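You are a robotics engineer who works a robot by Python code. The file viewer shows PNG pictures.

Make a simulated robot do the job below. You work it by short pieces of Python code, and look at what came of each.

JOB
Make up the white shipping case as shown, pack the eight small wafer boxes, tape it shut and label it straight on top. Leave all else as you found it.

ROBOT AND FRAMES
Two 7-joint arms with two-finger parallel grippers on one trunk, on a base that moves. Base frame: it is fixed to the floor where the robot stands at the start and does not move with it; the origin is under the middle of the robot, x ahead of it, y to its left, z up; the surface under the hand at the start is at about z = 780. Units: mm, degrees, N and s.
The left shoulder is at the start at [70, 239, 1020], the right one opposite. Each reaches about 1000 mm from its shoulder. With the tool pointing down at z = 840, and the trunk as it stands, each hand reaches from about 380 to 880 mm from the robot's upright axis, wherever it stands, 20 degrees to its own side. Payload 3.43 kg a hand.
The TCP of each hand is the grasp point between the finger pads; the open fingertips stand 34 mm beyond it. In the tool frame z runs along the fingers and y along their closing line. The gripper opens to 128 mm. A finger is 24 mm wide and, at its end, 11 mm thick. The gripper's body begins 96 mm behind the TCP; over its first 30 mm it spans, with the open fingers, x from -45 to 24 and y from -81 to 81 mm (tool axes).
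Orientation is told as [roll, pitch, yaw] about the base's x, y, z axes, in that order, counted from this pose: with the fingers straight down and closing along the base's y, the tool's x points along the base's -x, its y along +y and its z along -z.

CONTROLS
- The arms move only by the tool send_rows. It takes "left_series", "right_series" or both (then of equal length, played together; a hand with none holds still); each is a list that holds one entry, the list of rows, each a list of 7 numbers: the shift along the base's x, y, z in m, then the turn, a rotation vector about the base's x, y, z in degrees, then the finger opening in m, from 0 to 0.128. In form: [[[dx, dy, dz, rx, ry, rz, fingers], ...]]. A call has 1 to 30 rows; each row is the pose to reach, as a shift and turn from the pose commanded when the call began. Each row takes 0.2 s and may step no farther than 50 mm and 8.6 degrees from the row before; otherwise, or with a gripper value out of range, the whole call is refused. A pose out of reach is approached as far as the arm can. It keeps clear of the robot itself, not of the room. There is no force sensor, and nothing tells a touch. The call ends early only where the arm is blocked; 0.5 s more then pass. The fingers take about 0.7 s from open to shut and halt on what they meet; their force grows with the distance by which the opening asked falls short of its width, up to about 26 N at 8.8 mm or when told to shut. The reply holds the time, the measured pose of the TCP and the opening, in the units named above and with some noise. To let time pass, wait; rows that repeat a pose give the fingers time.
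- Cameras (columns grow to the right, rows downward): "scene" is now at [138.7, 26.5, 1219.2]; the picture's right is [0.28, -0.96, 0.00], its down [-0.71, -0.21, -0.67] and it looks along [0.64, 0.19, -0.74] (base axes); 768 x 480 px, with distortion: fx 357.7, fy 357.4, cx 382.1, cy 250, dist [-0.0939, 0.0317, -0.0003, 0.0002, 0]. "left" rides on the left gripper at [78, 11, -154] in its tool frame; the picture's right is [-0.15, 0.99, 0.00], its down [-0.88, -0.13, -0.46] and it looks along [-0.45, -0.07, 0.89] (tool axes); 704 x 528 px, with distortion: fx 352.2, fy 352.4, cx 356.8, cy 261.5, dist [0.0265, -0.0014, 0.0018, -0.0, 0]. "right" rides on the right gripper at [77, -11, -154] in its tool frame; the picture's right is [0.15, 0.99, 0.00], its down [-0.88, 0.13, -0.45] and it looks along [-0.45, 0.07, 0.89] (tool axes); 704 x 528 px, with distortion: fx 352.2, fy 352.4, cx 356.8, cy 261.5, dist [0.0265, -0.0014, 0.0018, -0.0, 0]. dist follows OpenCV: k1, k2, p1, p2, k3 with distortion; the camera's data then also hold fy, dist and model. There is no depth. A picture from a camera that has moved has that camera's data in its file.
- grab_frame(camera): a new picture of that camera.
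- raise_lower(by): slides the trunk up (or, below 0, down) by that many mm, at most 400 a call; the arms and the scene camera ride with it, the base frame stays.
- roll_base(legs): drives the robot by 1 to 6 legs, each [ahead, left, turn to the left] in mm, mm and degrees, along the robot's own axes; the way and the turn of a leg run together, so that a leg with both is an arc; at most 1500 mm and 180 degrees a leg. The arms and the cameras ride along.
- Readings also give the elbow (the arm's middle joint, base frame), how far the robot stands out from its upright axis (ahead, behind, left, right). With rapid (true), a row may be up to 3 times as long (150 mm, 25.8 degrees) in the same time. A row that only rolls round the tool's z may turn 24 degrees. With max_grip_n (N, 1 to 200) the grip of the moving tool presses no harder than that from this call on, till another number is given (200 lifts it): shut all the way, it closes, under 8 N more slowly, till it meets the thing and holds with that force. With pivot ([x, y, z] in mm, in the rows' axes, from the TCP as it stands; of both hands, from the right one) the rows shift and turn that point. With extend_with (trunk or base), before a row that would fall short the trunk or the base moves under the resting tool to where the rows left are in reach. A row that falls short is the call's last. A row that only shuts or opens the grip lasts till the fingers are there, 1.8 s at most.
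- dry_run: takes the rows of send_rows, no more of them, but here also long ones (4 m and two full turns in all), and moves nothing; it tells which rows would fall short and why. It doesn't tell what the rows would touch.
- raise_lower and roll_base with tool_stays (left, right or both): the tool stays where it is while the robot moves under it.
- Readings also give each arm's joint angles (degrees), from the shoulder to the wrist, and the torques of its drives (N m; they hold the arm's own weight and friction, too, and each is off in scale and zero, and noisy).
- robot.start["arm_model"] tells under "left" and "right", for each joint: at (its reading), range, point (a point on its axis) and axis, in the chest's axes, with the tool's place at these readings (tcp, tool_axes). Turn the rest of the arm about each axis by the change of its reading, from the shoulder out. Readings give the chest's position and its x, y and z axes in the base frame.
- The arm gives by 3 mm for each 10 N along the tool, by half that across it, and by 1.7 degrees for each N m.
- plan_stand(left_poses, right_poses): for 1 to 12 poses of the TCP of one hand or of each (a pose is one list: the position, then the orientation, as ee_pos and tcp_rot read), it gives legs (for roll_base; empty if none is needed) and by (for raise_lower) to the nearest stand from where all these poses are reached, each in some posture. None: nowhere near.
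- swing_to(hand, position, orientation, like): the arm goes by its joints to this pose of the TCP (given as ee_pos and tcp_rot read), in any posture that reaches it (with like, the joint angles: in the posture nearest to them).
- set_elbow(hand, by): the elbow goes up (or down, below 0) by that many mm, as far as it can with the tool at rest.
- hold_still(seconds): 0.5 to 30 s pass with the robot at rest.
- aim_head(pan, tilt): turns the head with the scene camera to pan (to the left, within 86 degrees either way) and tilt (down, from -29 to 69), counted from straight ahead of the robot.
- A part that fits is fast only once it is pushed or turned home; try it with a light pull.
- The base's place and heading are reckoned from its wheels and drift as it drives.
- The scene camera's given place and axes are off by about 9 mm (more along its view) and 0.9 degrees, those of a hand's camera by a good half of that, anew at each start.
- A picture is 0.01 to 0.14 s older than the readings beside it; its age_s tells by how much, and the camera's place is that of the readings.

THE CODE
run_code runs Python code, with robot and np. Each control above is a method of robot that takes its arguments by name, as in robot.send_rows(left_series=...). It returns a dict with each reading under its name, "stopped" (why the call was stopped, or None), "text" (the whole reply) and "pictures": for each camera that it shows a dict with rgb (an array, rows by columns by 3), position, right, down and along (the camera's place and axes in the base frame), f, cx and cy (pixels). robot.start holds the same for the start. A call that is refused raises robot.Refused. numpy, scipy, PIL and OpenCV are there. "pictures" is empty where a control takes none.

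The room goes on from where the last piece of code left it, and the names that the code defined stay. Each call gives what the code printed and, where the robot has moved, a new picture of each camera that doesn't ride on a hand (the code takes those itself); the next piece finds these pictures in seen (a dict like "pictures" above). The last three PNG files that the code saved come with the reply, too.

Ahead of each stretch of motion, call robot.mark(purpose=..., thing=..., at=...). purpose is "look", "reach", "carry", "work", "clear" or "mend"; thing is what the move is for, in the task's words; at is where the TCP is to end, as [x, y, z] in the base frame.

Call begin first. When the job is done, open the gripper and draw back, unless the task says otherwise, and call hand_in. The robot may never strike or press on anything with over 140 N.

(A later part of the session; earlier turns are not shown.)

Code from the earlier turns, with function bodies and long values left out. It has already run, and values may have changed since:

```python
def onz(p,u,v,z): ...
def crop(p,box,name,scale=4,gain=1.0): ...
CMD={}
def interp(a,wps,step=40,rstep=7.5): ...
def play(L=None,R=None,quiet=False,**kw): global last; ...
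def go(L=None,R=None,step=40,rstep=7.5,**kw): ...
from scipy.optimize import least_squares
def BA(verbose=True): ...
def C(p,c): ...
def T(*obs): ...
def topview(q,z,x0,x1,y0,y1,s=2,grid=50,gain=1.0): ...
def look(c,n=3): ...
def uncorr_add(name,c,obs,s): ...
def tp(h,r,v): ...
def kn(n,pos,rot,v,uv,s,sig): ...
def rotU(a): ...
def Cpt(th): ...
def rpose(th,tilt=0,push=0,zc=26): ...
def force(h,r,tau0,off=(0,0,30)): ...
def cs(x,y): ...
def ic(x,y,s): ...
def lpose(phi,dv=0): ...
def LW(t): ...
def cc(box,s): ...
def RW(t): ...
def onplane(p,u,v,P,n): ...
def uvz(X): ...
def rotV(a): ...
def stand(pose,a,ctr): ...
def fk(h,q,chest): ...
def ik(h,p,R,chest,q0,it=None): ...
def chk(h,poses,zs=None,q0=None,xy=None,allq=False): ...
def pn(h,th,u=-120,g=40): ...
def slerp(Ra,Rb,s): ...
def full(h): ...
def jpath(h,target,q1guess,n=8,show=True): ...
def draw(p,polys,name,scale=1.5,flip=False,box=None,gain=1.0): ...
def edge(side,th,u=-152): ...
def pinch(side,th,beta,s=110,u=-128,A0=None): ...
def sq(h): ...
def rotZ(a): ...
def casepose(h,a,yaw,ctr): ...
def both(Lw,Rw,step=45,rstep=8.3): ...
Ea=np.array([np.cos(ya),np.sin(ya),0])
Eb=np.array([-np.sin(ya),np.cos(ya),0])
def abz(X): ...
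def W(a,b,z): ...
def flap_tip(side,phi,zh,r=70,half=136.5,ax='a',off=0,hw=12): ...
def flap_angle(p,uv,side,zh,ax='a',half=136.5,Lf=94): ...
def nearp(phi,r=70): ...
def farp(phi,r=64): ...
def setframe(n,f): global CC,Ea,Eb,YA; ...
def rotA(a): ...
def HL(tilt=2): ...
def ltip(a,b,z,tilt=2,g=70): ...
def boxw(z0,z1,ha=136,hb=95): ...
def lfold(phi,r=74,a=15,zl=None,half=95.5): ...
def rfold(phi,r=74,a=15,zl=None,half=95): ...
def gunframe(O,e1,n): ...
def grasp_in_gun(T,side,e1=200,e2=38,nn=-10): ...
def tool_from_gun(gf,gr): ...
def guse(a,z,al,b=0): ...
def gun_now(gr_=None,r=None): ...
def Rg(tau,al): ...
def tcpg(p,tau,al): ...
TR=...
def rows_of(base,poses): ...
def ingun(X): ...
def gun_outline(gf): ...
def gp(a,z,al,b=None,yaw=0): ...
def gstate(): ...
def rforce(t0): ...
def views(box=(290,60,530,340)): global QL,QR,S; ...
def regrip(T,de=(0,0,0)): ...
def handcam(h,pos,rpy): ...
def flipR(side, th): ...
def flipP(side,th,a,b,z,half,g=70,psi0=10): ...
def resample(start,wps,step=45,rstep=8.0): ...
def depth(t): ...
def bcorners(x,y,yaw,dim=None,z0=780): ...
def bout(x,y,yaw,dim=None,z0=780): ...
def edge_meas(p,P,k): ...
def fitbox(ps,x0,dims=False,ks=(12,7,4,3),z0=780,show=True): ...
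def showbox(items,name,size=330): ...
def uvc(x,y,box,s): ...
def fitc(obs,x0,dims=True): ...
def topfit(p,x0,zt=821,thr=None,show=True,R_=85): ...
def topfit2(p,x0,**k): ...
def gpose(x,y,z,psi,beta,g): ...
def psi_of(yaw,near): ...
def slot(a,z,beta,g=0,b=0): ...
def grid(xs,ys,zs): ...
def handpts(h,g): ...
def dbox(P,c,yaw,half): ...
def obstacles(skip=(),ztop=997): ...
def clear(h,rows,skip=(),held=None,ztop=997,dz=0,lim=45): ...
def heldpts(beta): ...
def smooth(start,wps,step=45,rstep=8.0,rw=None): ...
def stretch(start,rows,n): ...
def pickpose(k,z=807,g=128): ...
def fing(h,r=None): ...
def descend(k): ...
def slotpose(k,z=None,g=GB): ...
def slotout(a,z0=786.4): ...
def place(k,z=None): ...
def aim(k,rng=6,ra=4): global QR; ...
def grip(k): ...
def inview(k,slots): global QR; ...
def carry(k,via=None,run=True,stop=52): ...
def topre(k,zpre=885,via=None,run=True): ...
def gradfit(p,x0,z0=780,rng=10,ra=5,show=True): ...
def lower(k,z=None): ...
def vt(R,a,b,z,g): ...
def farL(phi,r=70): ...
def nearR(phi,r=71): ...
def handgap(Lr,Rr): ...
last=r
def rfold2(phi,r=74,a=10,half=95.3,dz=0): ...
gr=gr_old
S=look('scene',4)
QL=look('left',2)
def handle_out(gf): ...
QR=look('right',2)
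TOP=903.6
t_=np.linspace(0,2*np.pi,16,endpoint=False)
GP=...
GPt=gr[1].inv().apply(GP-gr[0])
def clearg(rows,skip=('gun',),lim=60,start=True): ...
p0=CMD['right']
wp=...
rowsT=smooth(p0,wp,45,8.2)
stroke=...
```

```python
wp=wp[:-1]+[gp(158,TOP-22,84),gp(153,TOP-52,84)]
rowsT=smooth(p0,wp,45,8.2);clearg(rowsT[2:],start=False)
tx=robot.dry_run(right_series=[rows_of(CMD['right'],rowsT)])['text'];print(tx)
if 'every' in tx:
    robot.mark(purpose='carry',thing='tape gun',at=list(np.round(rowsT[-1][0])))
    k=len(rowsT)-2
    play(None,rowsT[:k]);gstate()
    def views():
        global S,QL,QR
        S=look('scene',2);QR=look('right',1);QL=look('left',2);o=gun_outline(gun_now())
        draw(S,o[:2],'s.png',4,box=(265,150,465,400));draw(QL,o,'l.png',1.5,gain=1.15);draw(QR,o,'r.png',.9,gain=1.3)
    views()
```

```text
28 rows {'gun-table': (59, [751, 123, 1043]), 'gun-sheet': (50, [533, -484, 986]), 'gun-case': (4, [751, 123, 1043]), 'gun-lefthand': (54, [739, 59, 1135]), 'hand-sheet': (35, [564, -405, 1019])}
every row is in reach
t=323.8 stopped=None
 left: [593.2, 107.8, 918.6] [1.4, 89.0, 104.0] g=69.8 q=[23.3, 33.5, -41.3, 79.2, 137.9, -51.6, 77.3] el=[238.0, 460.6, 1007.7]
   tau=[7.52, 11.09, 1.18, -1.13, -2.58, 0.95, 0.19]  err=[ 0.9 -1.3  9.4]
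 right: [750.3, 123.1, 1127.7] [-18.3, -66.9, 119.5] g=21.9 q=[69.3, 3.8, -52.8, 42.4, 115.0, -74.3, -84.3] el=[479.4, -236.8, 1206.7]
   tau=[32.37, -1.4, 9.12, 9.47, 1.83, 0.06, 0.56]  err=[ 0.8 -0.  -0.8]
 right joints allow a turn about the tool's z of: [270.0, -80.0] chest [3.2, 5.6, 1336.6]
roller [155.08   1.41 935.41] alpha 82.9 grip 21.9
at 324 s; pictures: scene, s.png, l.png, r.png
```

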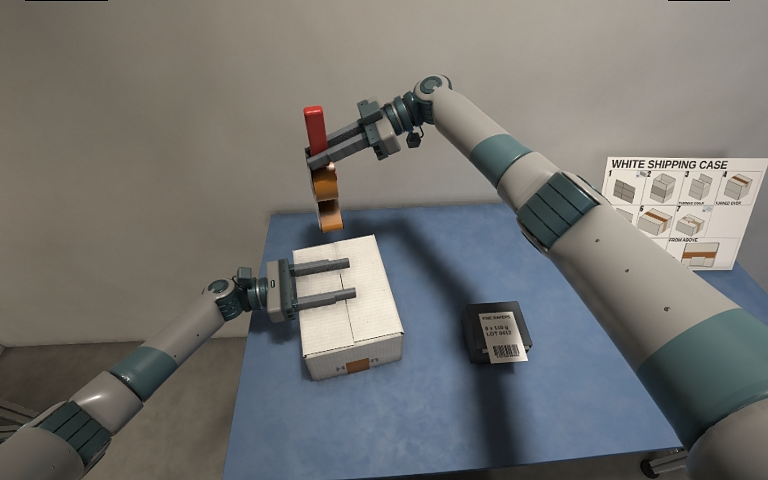

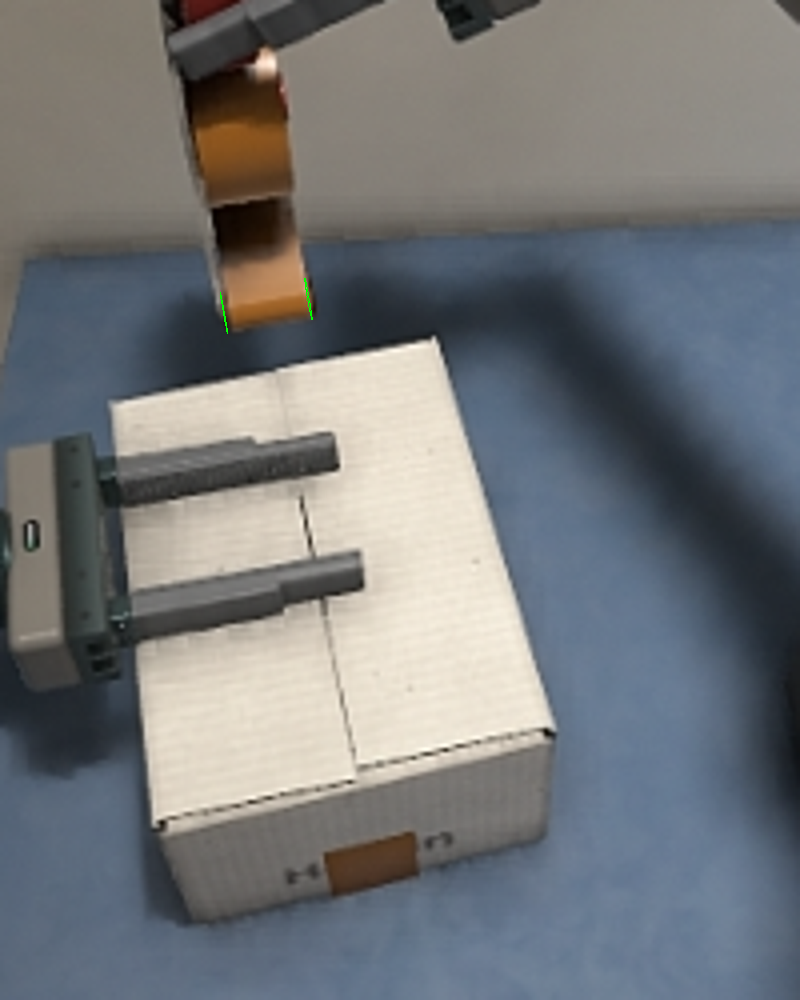

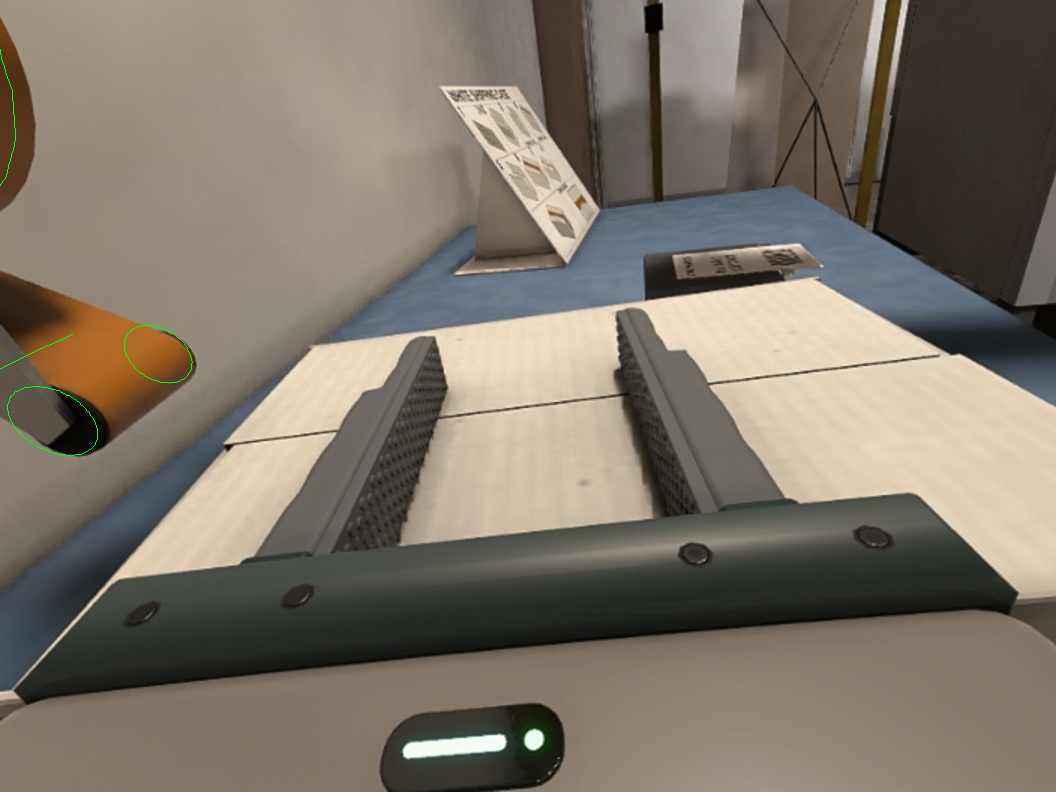

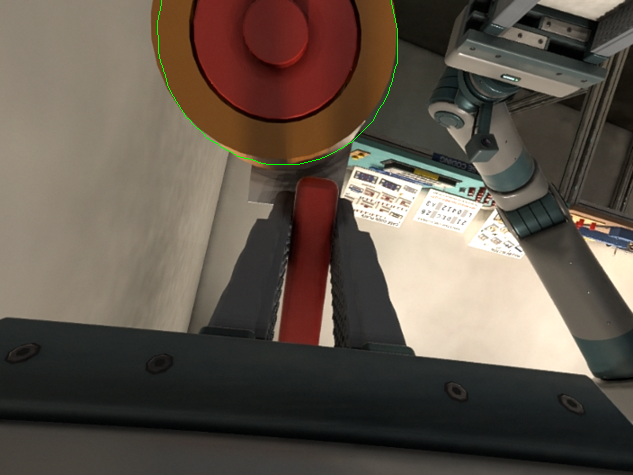

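```python
go(R=[gp(159,TOP-10,84)+(1,),gp(154,TOP-52,84)+(1,)],step=48,quiet=True);gstate();tR=last['right_joint torques'];print(last['right_joint angles'])
robot.mark(purpose='work',thing='tape on the white shipping case',at=list(np.round(gp(139,TOP-52,84)[0])))
go(R=[gp(146,TOP-52,84)+(1,),gp(139,TOP-52,84)+(1,)]);gstate()
offR=gr[1].inv().apply(-gr[0])
def fR(t0=None):
    F=force('right',last,tR if t0 is None else t0,offR);print('F abz',np.round([F@Ea,F@Eb,F[2]],1))
fR();views()
```

```text
roller [151.6   -1.89 851.86] alpha 84.1 grip 21.9
[66.4, -1.0, -50.8, 27.8, 113.8, -76.9, -96.3]
t=326.2 stopped=None
 left: [593.2, 107.8, 918.6] [1.1, 89.0, 103.7] g=69.8 q=[23.2, 33.2, -41.2, 78.5, 138.0, -52.0, 76.7] el=[237.5, 460.4, 1006.8]
   tau=[6.96, 10.71, 1.12, -1.58, -2.65, 1.25, 0.23]  err=[ 0.9 -1.3  9.4]
 right: [738.4, 118.7, 1044.6] [-19.3, -66.9, 120.3] g=21.9 q=[63.1, 3.0, -52.6, 38.9, 114.0, -73.0, -92.7] el=[460.2, -232.2, 1166.6]
   tau=[29.81, -2.54, 7.75, 8.58, 2.2, -1.3, 1.49]  err=[ 0.3 -2.1  1. ]
 right joints allow a turn about the tool's z of: [270.0, -80.0] chest [4.0, 4.7, 1340.8]
roller [143.79   0.17 852.25] alpha 82.5 grip 21.9
F abz [-3.5 -0.8  0.7]
at 326 s; pictures: scene, s.png, l.png, r.png
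```

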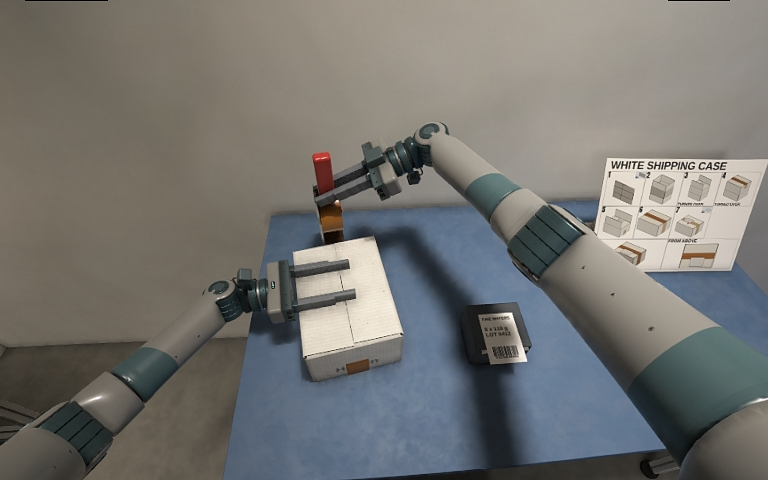

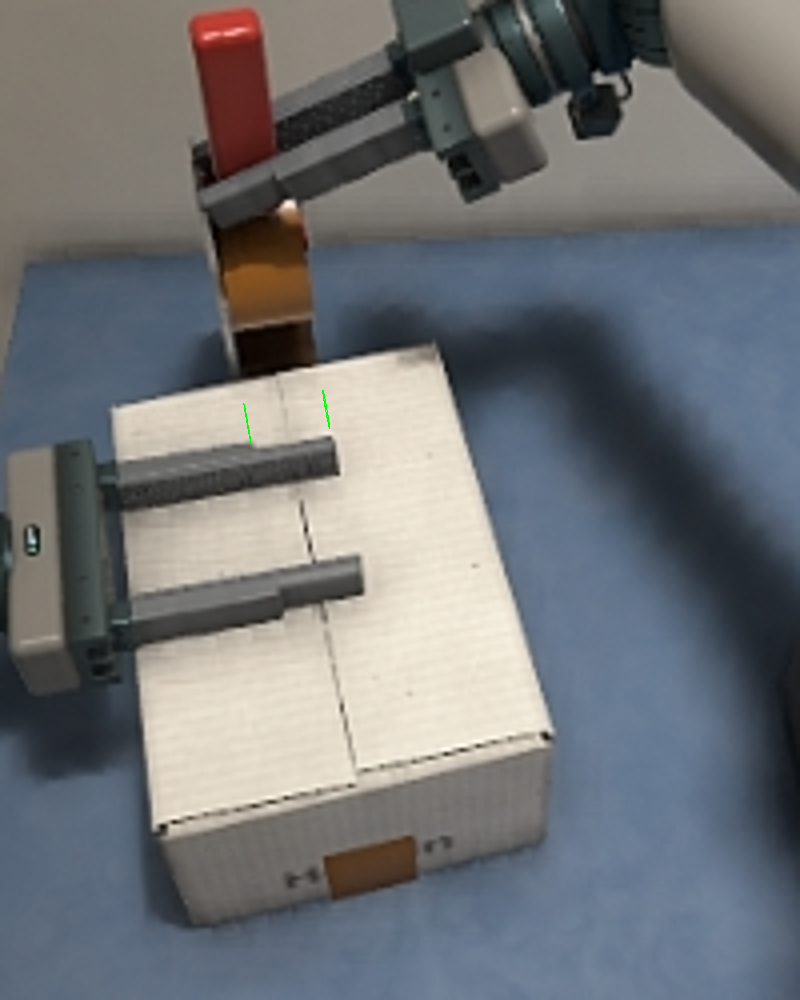

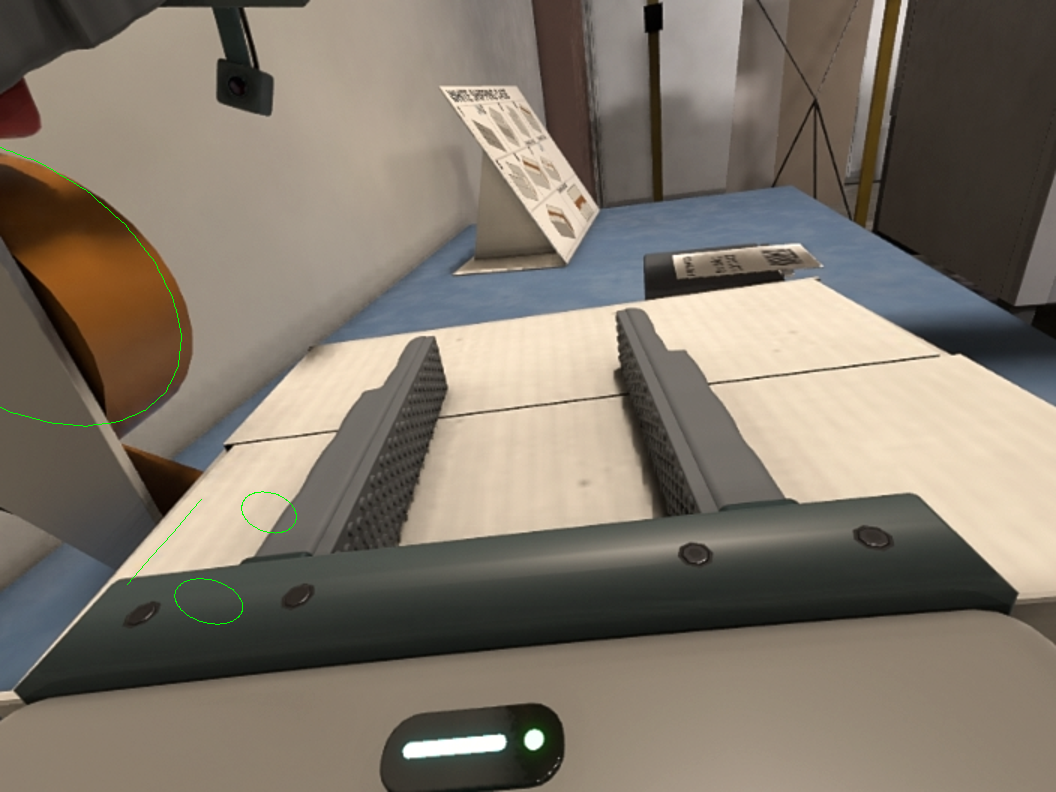

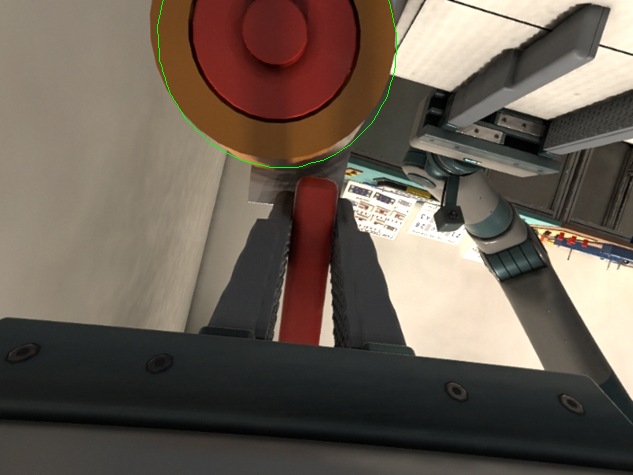

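```python
def rws(lst): return [gp(a,TOP+z,al)+(1,) for a,z,al in lst]
go(R=rws([(135.5,-53,85),(135.5,-40,85),(135.5,-24,85),(135.5,-8,85),(135,3,84),(132,9,83),(123,9.5,81),(109,9.5,78),(94,9.5,74)]));gstate();fR();views()
```

```text
t=328.5 stopped=None
 left: [593.2, 107.8, 918.6] [0.2, 89.1, 102.8] g=69.8 q=[23.4, 33.2, -41.3, 78.3, 138.0, -52.1, 76.9] el=[239.2, 459.7, 1008.3]
   tau=[6.92, 10.4, 0.94, -0.36, -2.53, 1.0, 0.28]  err=[ 0.9 -1.3  9.4]
 right: [658.2, 103.7, 1111.6] [-39.8, -62.8, 138.9] g=21.9 q=[56.7, 16.9, -53.1, 78.3, 107.8, -60.7, -76.4] el=[429.3, -335.6, 1126.5]
   tau=[21.26, 0.97, 6.31, 5.24, 0.12, -1.17, 1.14]  err=[-3.2  0.3  6.4]
 right joints allow a turn about the tool's z of: [280.0, -90.0] chest [2.1, 4.2, 1339.6]
roller [ 94.39   4.34 919.86] alpha 73.0 grip 21.9
F abz [ 0.3 -1.5 -8.4]
at 328 s; pictures: scene, s.png, l.png, r.png
```

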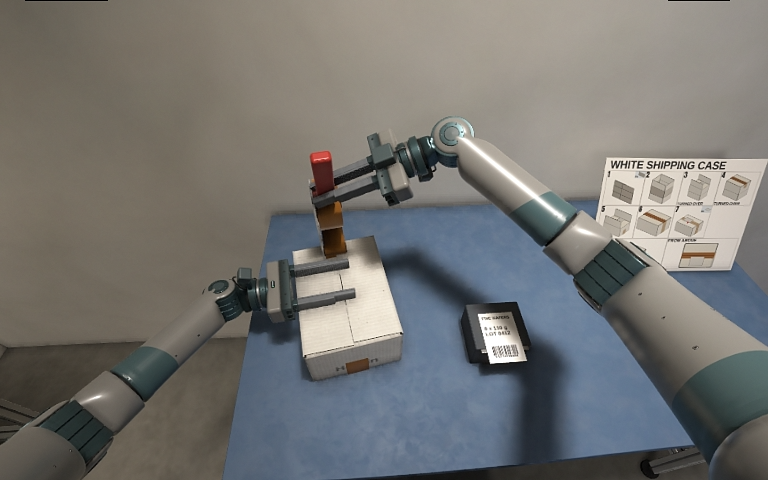

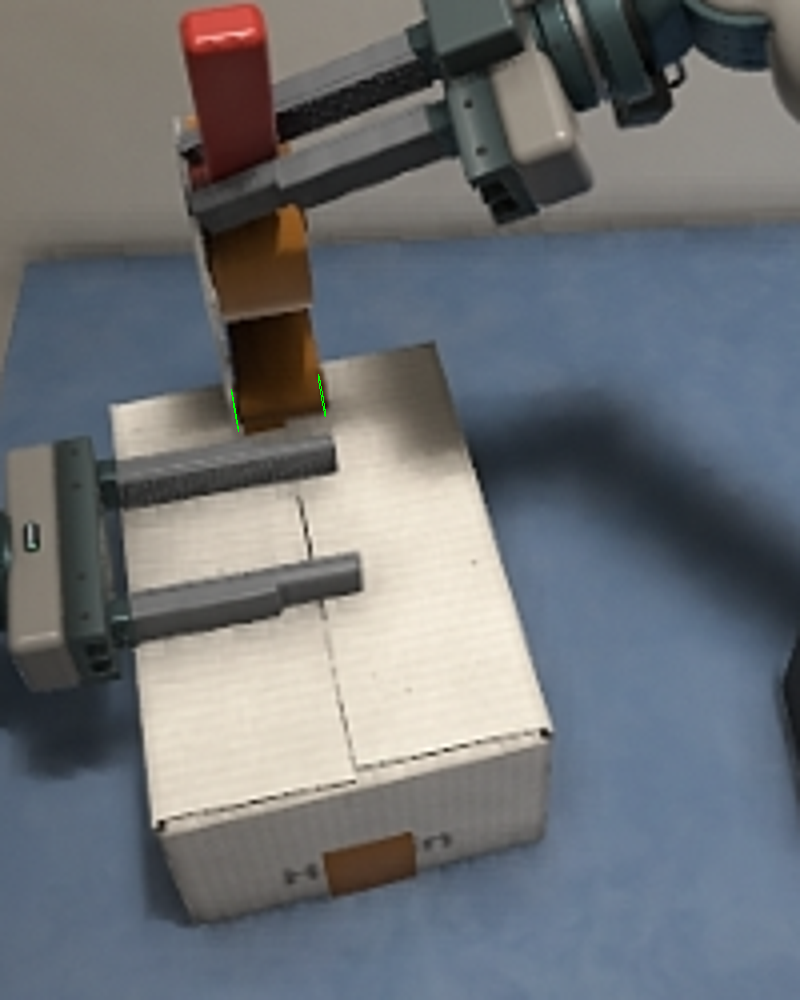

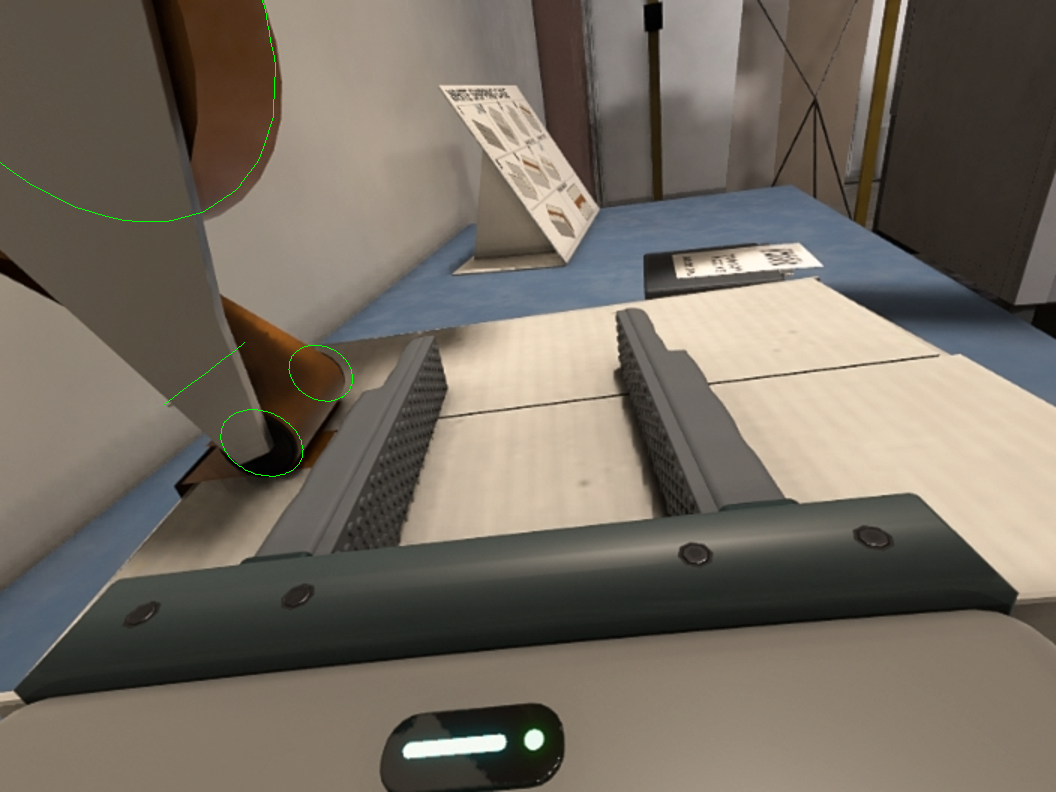

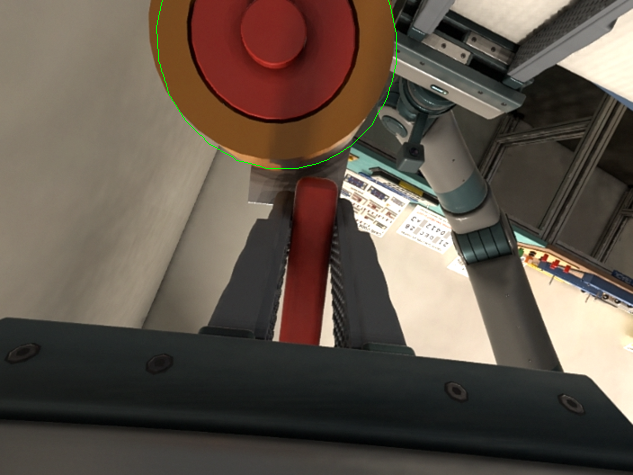

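```python
OFF=np.array([-5.2,3.5])
def gq(a,z,al):   # real roller centre (a, z above TOP)
    c,s=np.cos(np.radians(al)),np.sin(np.radians(al));return gp(a-(-OFF[0]*c+OFF[1]*s),TOP+z-(OFF[0]*s+OFF[1]*c),al)
def gs():
    O,R=gun_now();O=O+R.apply([OFF[0],OFF[1],0]);e=R.apply([1,0,0]);print('real roller',np.round(abz(O)-[0,0,TOP],1),'alpha',round(np.degrees(np.arctan2(e[2],-e@Ea)),1),'grip',last['right_gripper_width'])
gs()
robot.mark(purpose='work',thing='tape on the white shipping case',at=list(np.round(gq(-118,7,38)[0])))
go(L=[ltip(12,-20,905)+(1,),ltip(10,14,905.5)+(1,),ltip(8,48,905)+(1,),ltip(8,48,896.5)+(1,)],quiet=True)
print(np.round(abz(last['left_ee_pos'])-abz(CMD['left'][0]),1))
As=np.linspace(98,-118,10)[1:]
go(R=[gq(a,6.8,np.interp(a,[-118,0,98],[38,56,73]))+(1,) for a in As]);gs();fR();views()
```

```text
real roller [99.3  4.3 12.3] alpha 73.0 grip 21.9
[-0.2 -2.5  7. ]
t=332.1 stopped=None
 left: [573.2, 174.1, 916.7] [-0.6, 88.7, 102.1] g=69.9 q=[19.8, 38.7, -37.2, 78.8, 140.6, -57.6, 75.3] el=[207.9, 496.1, 1021.6]
   tau=[6.0, 12.71, 1.78, 0.19, -2.3, 0.74, 0.2]  err=[ 0.3 -2.4  7. ]
 right: [338.3, 28.9, 1060.6] [-74.5, -34.1, 166.1] g=21.8 q=[21.7, 43.7, -58.1, 139.4, 62.9, -30.9, -74.6] el=[209.4, -510.8, 1037.5]
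   tau=[9.53, 8.72, 6.52, 8.39, 0.56, -0.03, 1.3]  err=[-3.1 -1.8  3.6]
 right joints allow a turn about the tool's z of: [270.0, -240.0] chest [0.4, 3.8, 1339.1]
real roller [-119.1    1.6   12.7] alpha 37.1 grip 21.8
F abz [-2.9 -7.6  2. ]
at 332 s; pictures: scene, s.png, l.png, r.png
```

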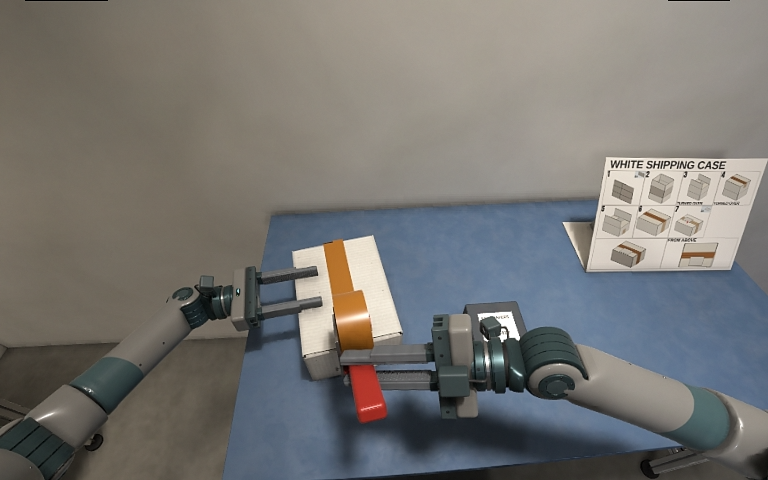

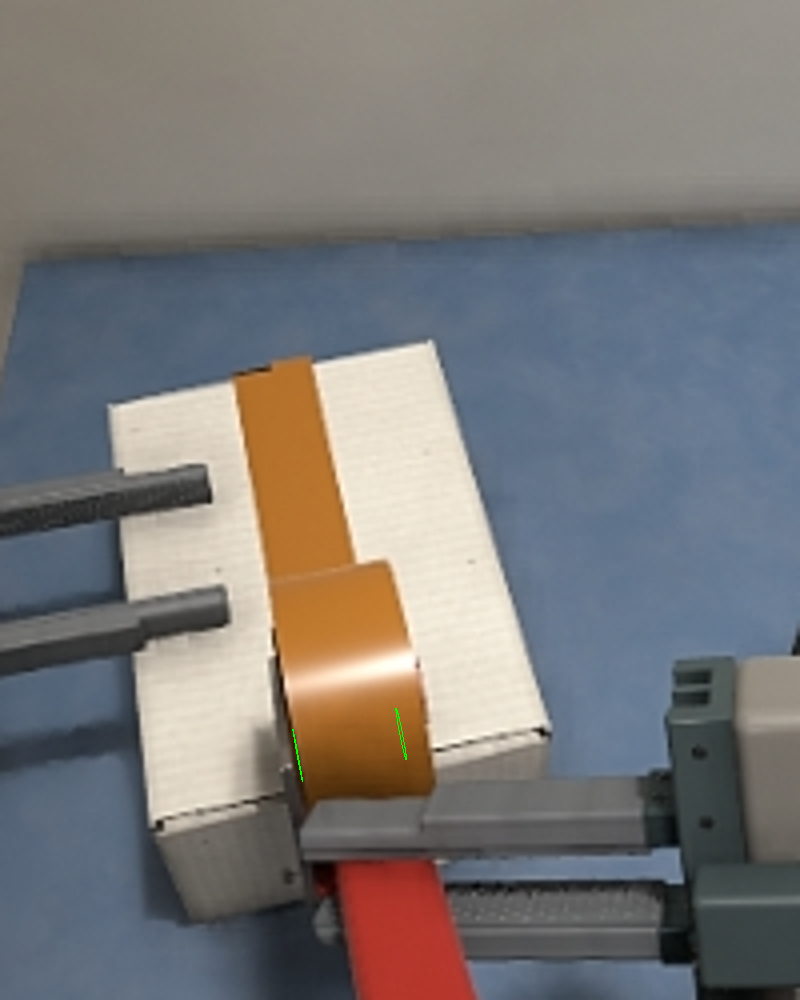

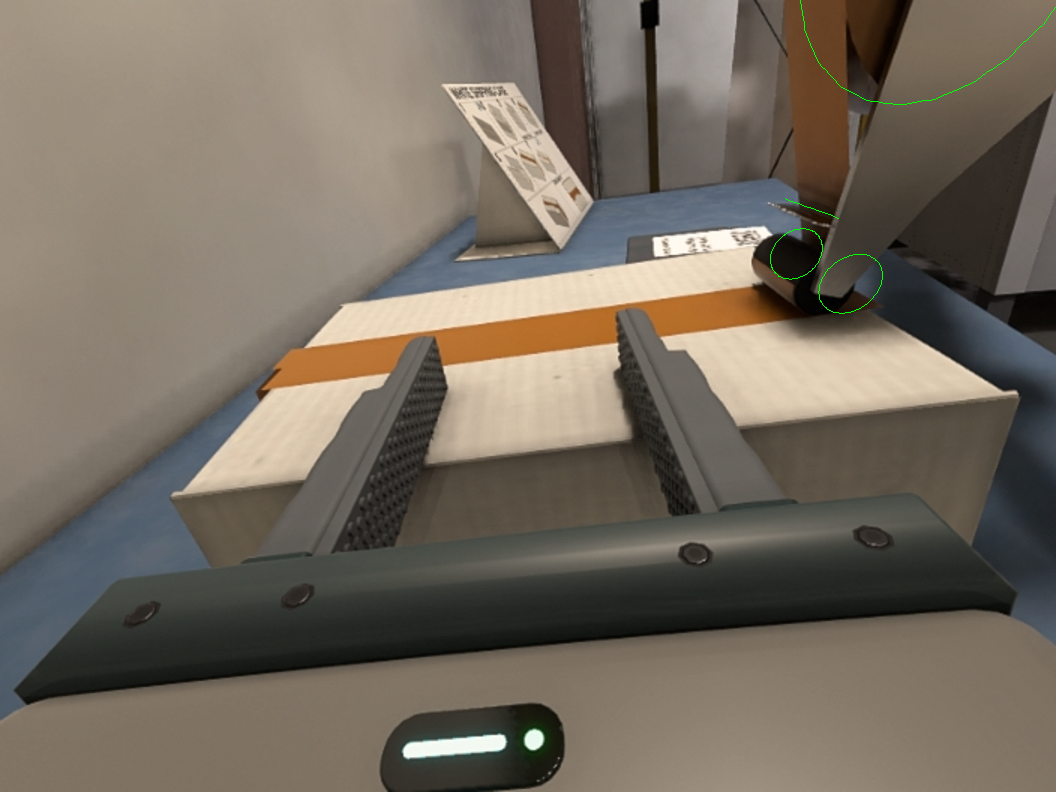

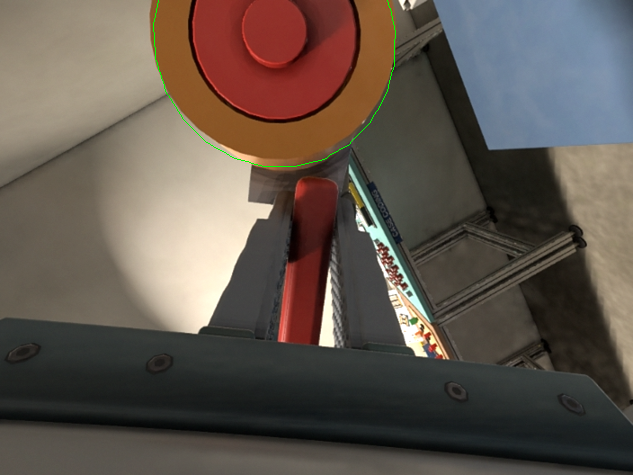

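```python
crop(QL,(470,110,690,290),'l.png',5,1.3)
for nm,(u,v) in dict(edge1=(880,311),edge2=(1012,392),farL=(176,494),farR=(343,306)).items(): print(nm,np.round(abz(onz(QL,u/1.5,v/1.5,TOP)),1))
gs();gstate()
```

```text
edge1 [-138.4   25.6  903.6]
edge2 [-137.1   95.1  903.6]
farL [126.7  95.2 903.6]
farR [130.6 -91.9 903.6]
real roller [-119.1    1.6   12.7] alpha 37.1 grip 21.8
roller [-125.32    1.59  916.62] alpha 37.1 grip 21.8
at 332 s; pictures: l.png
```

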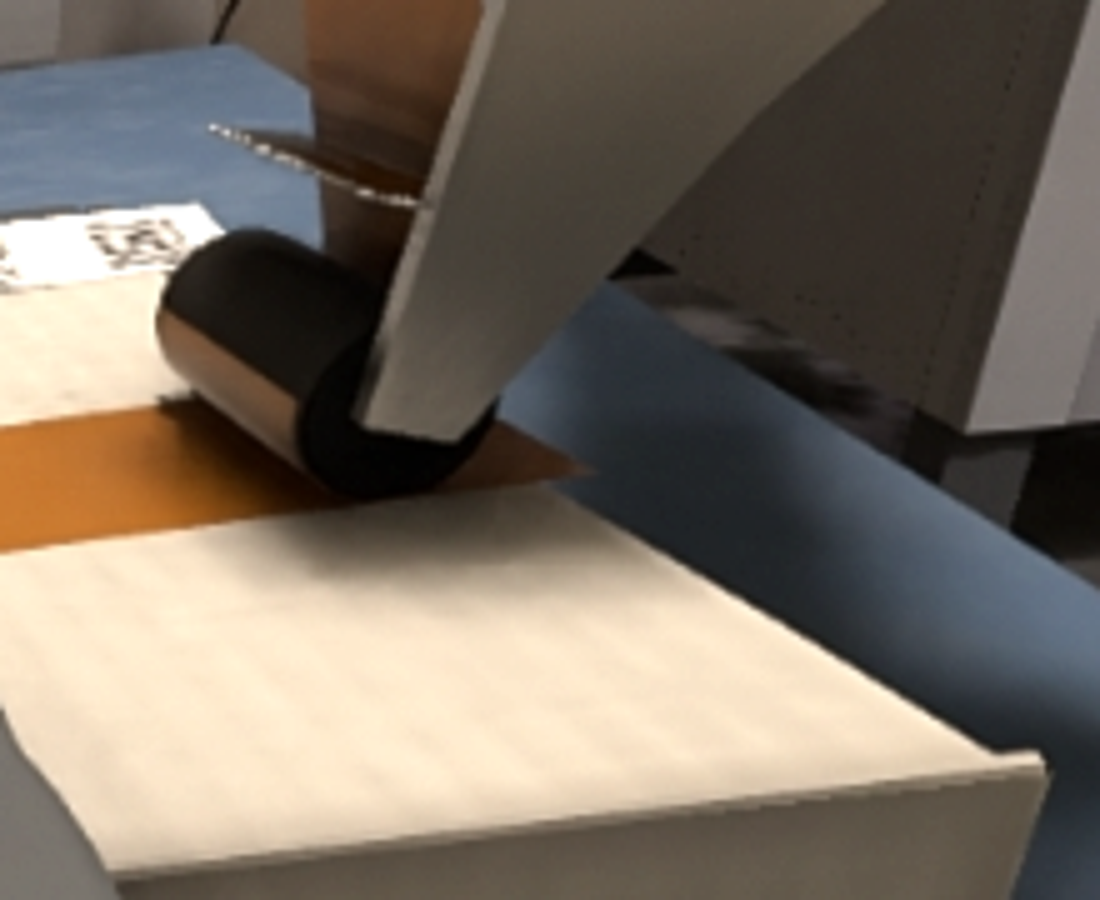

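```python
bx=(470,110)
print('flap end',abz(onz(QL,*uvc(546,486,bx,5),TOP)),abz(onz(QL,*uvc(990,754,bx,5),TOP)),'wall corner',abz(onz(QL,*uvc(1040,756,bx,5),TOP)))
for nm,(x,y) in dict(left=(298,425),right=(497,400),bottom=(375,497),centre=(398,412)).items(): print(nm,np.round(abz(onplane(QL,*uvc(x,y,bx,5),W(0,24.5,0),Eb)),1))
# fit circle of the end face
pts=np.array([abz(onplane(QL,*uvc(x,y,bx,5),W(0,24.5,0),Eb))[[0,2]] for x,y in ((298,425),(303,390),(325,362),(355,338),(310,465),(340,491),(385,497),(430,487),(470,458),(495,420))])
s=least_squares(lambda c:np.linalg.norm(pts-c[:2],axis=1)-c[2],[-115,916,12]);print(s.x,np.round(s.fun,1))
```

```text
flap end [-135.04   23.19  903.6 ] [-135.17   93.77  903.6 ] wall corner [-138.4    94.99  903.6 ]
left [-103.2   24.5  916.8]
right [-126.7   24.5  916.5]
bottom [-113.5   24.5  905.8]
centre [-115.1   24.5  916.7]
[-115.32  917.32   11.97] [ 0.2  0.6 -0.  -0.5 -0.1 -0.2 -0.3  0.2  0.2  0. ]
at 332 s; pictures: none, as the robot has not moved
```

```python
def rq(lst): return [gq(a,z,al)+(1,) for a,z,al in lst]
path=rq([(-129,6.8,34),(-139,7.3,28),(-146,7,22),(-151,2,15),(-152.8,-5,9),(-152.5,-12,7)])
tx=robot.dry_run(right_series=[rows_of(CMD['right'],interp(CMD['right'],path+rq([(-149,-16,7),(-149,-60,7)]),45,8.3))])['text'];print(tx)
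if 'every' in tx:
    robot.mark(purpose='work',thing='tape on the white shipping case',at=list(np.round(gq(-149,-60,7)[0])))
    go(R=path,step=45,rstep=8.3,quiet=True);gs();tR=last['right_joint torques']
    go(R=rq([(-148.5,-16,7)]));gs();fR();views()
```

```text
every row is in reach
real roller [-153.6    1.2  -13.8] alpha 7.4 grip 21.8
t=335.4 stopped=None
 left: [573.3, 174.1, 916.7] [-0.2, 88.7, 102.3] g=69.9 q=[20.0, 38.6, -37.2, 78.5, 140.6, -57.7, 75.3] el=[211.3, 494.2, 1020.0]
   tau=[6.99, 11.28, 1.02, -0.05, -2.42, 0.62, 0.19]  err=[ 0.4 -2.4  7. ]
 right: [253.5, 9.1, 944.6] [-87.3, -7.1, 171.1] g=21.8 q=[22.8, 49.9, -91.9, 126.3, 45.9, 11.4, -106.0] el=[185.6, -538.7, 1061.8]
   tau=[12.34, 8.16, 11.07, 10.29, -0.35, 2.24, 0.11]  err=[-3.  -2.3 -0.6]
 right joints allow a turn about the tool's z of: [310.0, -180.0] chest [-0.8, 2.0, 1338.5]
real roller [-152.6    2.1  -18.5] alpha 7.6 grip 21.8
F abz [ 6.8  0.1 -0.6]
at 335 s; pictures: scene, s.png, l.png, r.png
```

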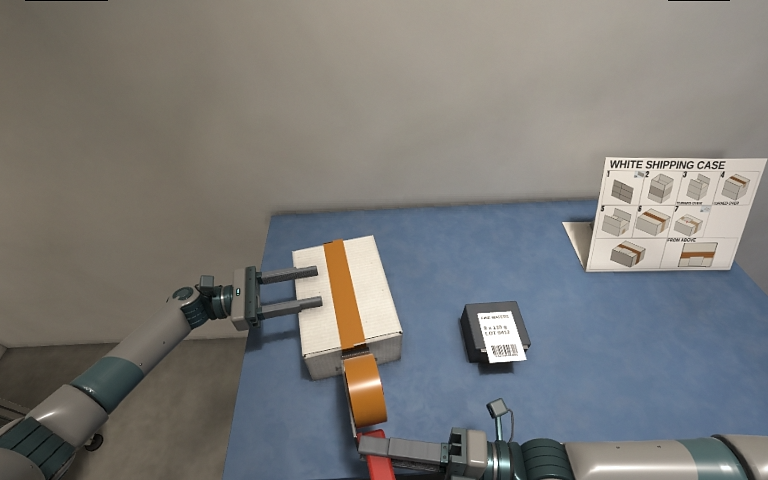

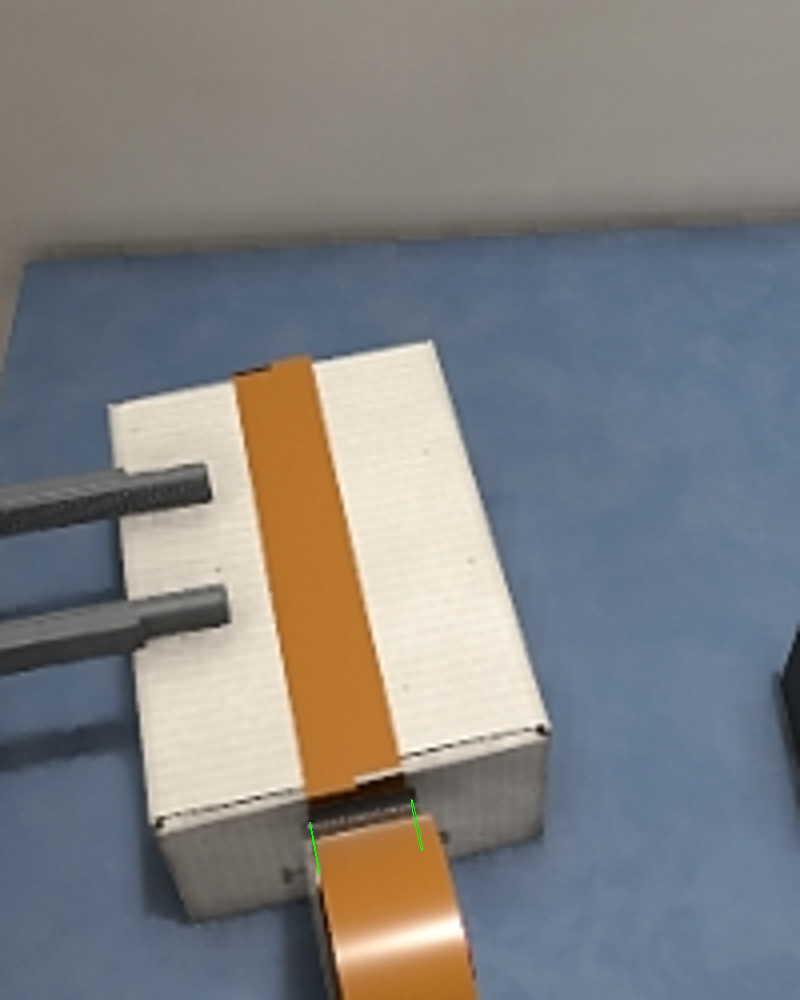

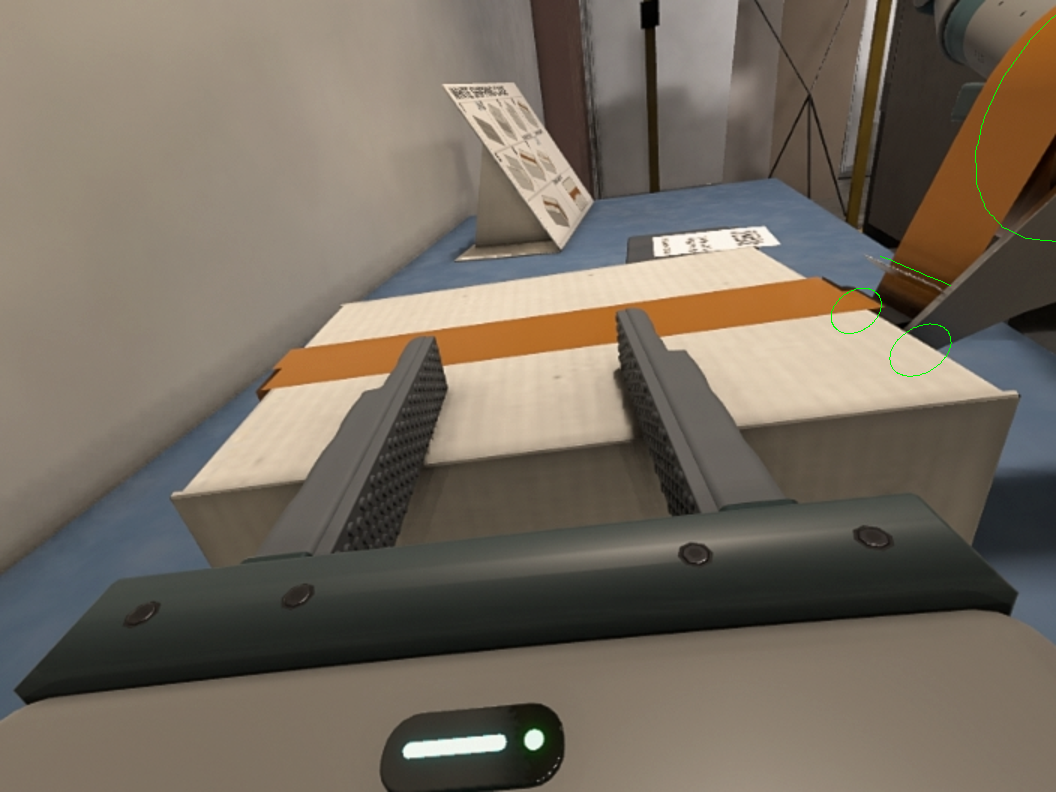

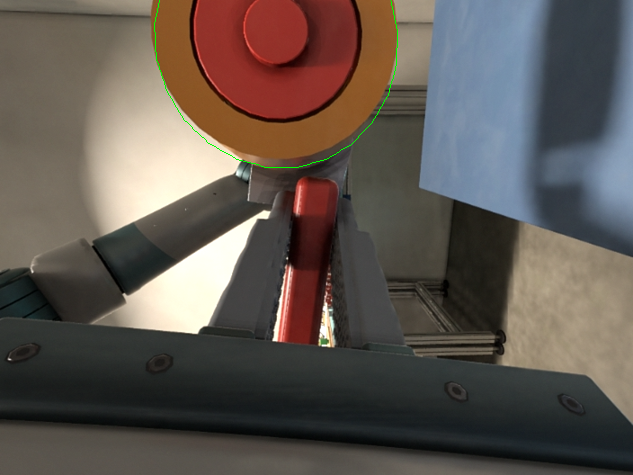

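```python
go(R=rq([(-148.3,-30,7),(-148.3,-46,7),(-148.3,-63,7)]));gs();fR()
S=look('scene',3);draw(S,[],'s.png',8,box=(305,320,415,420),gain=1.2)
```

```text
t=336.5 stopped=None
 left: [573.3, 174.1, 916.7] [0.0, 88.7, 102.6] g=69.9 q=[20.0, 38.7, -37.2, 78.7, 140.6, -57.7, 75.4] el=[210.1, 494.6, 1022.1]
   tau=[6.43, 12.12, 1.48, 0.11, -2.44, 0.93, 0.18]  err=[ 0.4 -2.4  7. ]
 right: [254.4, 8.5, 898.6] [-87.5, -7.1, 171.3] g=21.8 q=[25.2, 47.5, -98.0, 118.4, 42.5, 18.6, -103.5] el=[197.3, -530.5, 1054.9]
   tau=[11.97, 7.15, 10.57, 9.86, -0.3, 1.91, 0.01]  err=[-2.2 -3.   0.4]
 right joints allow a turn about the tool's z of: [300.0, -170.0] chest [-0.4, 2.2, 1338.0]
real roller [-151.8    2.1  -64.2] alpha 7.5 grip 21.8
F abz [ 6.3  1.1 -0.7]
at 337 s; pictures: scene, s.png
```

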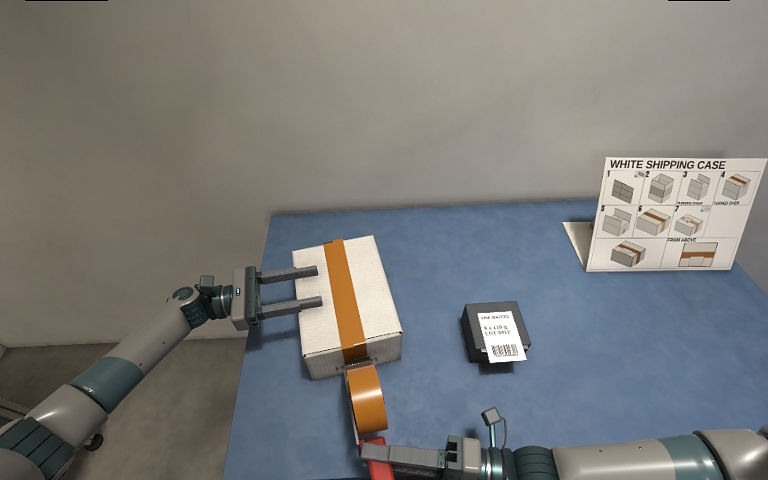

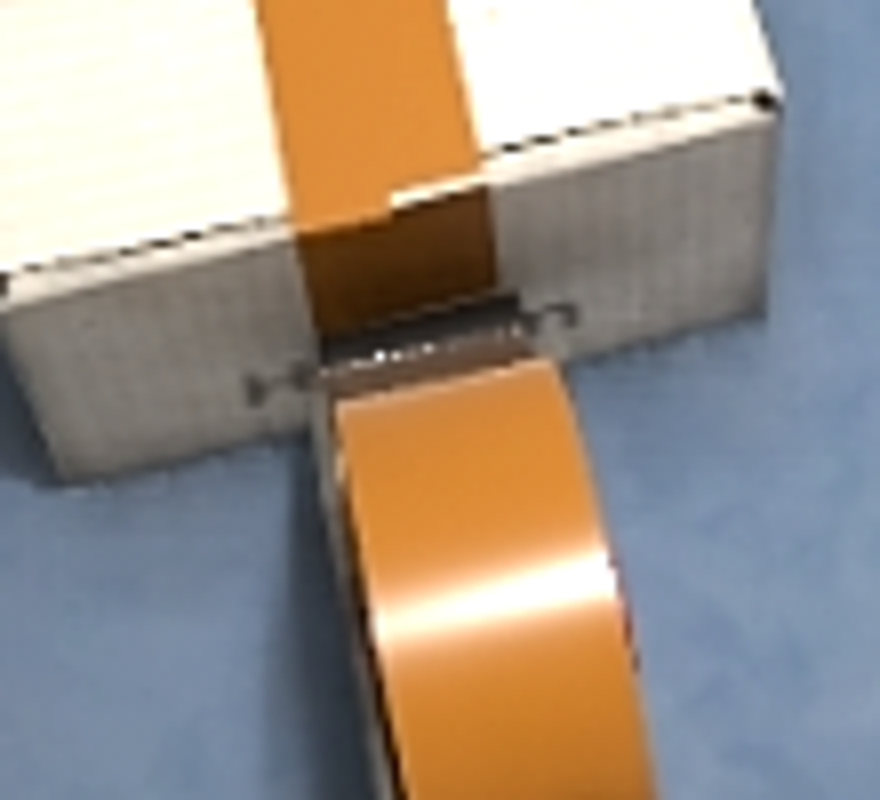

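```python
robot.mark(purpose='work',thing='tape (cut it with the tape gun)',at=list(np.round(gq(-153.5,-60,57)[0])))
go(R=rq([(-149,-63,20),(-149.3,-62,33),(-149,-61,45),(-153,-60,57)]),step=45,rstep=8.3);gs();fR()
QL=look('left',2);draw(QL,[],'l.png',4,box=(470,80,700,290),gain=1.3);S=look('scene',2);draw(S,[],'s.png',5,box=(285,270,435,420),gain=1.1)
```

```text
t=338.8 stopped=None
 left: [573.3, 174.1, 916.7] [-0.2, 88.7, 102.4] g=69.9 q=[19.9, 38.8, -37.2, 78.8, 140.6, -57.6, 75.4] el=[210.1, 494.6, 1022.1]
   tau=[6.72, 11.3, 1.09, -0.12, -2.42, 0.78, 0.15]  err=[ 0.4 -2.4  7. ]
 right: [356.7, 34.8, 1026.5] [-59.0, -52.3, 156.0] g=22.0 q=[30.8, 43.1, -64.6, 132.3, 75.5, -33.6, -63.5] el=[252.4, -507.8, 1059.3]
   tau=[16.78, 7.08, 12.08, 6.54, -1.02, 2.14, -0.22]  err=[-4.1 -0.3  1.3]
 right joints allow a turn about the tool's z of: [250.0, -270.0] chest [-0.2, 3.7, 1339.0]
real roller [-161.6    4.1  -60.4] alpha 58.4 grip 22.0
F abz [ 3.6 -1.2  0.2]
at 339 s; pictures: scene, l.png, s.png
```

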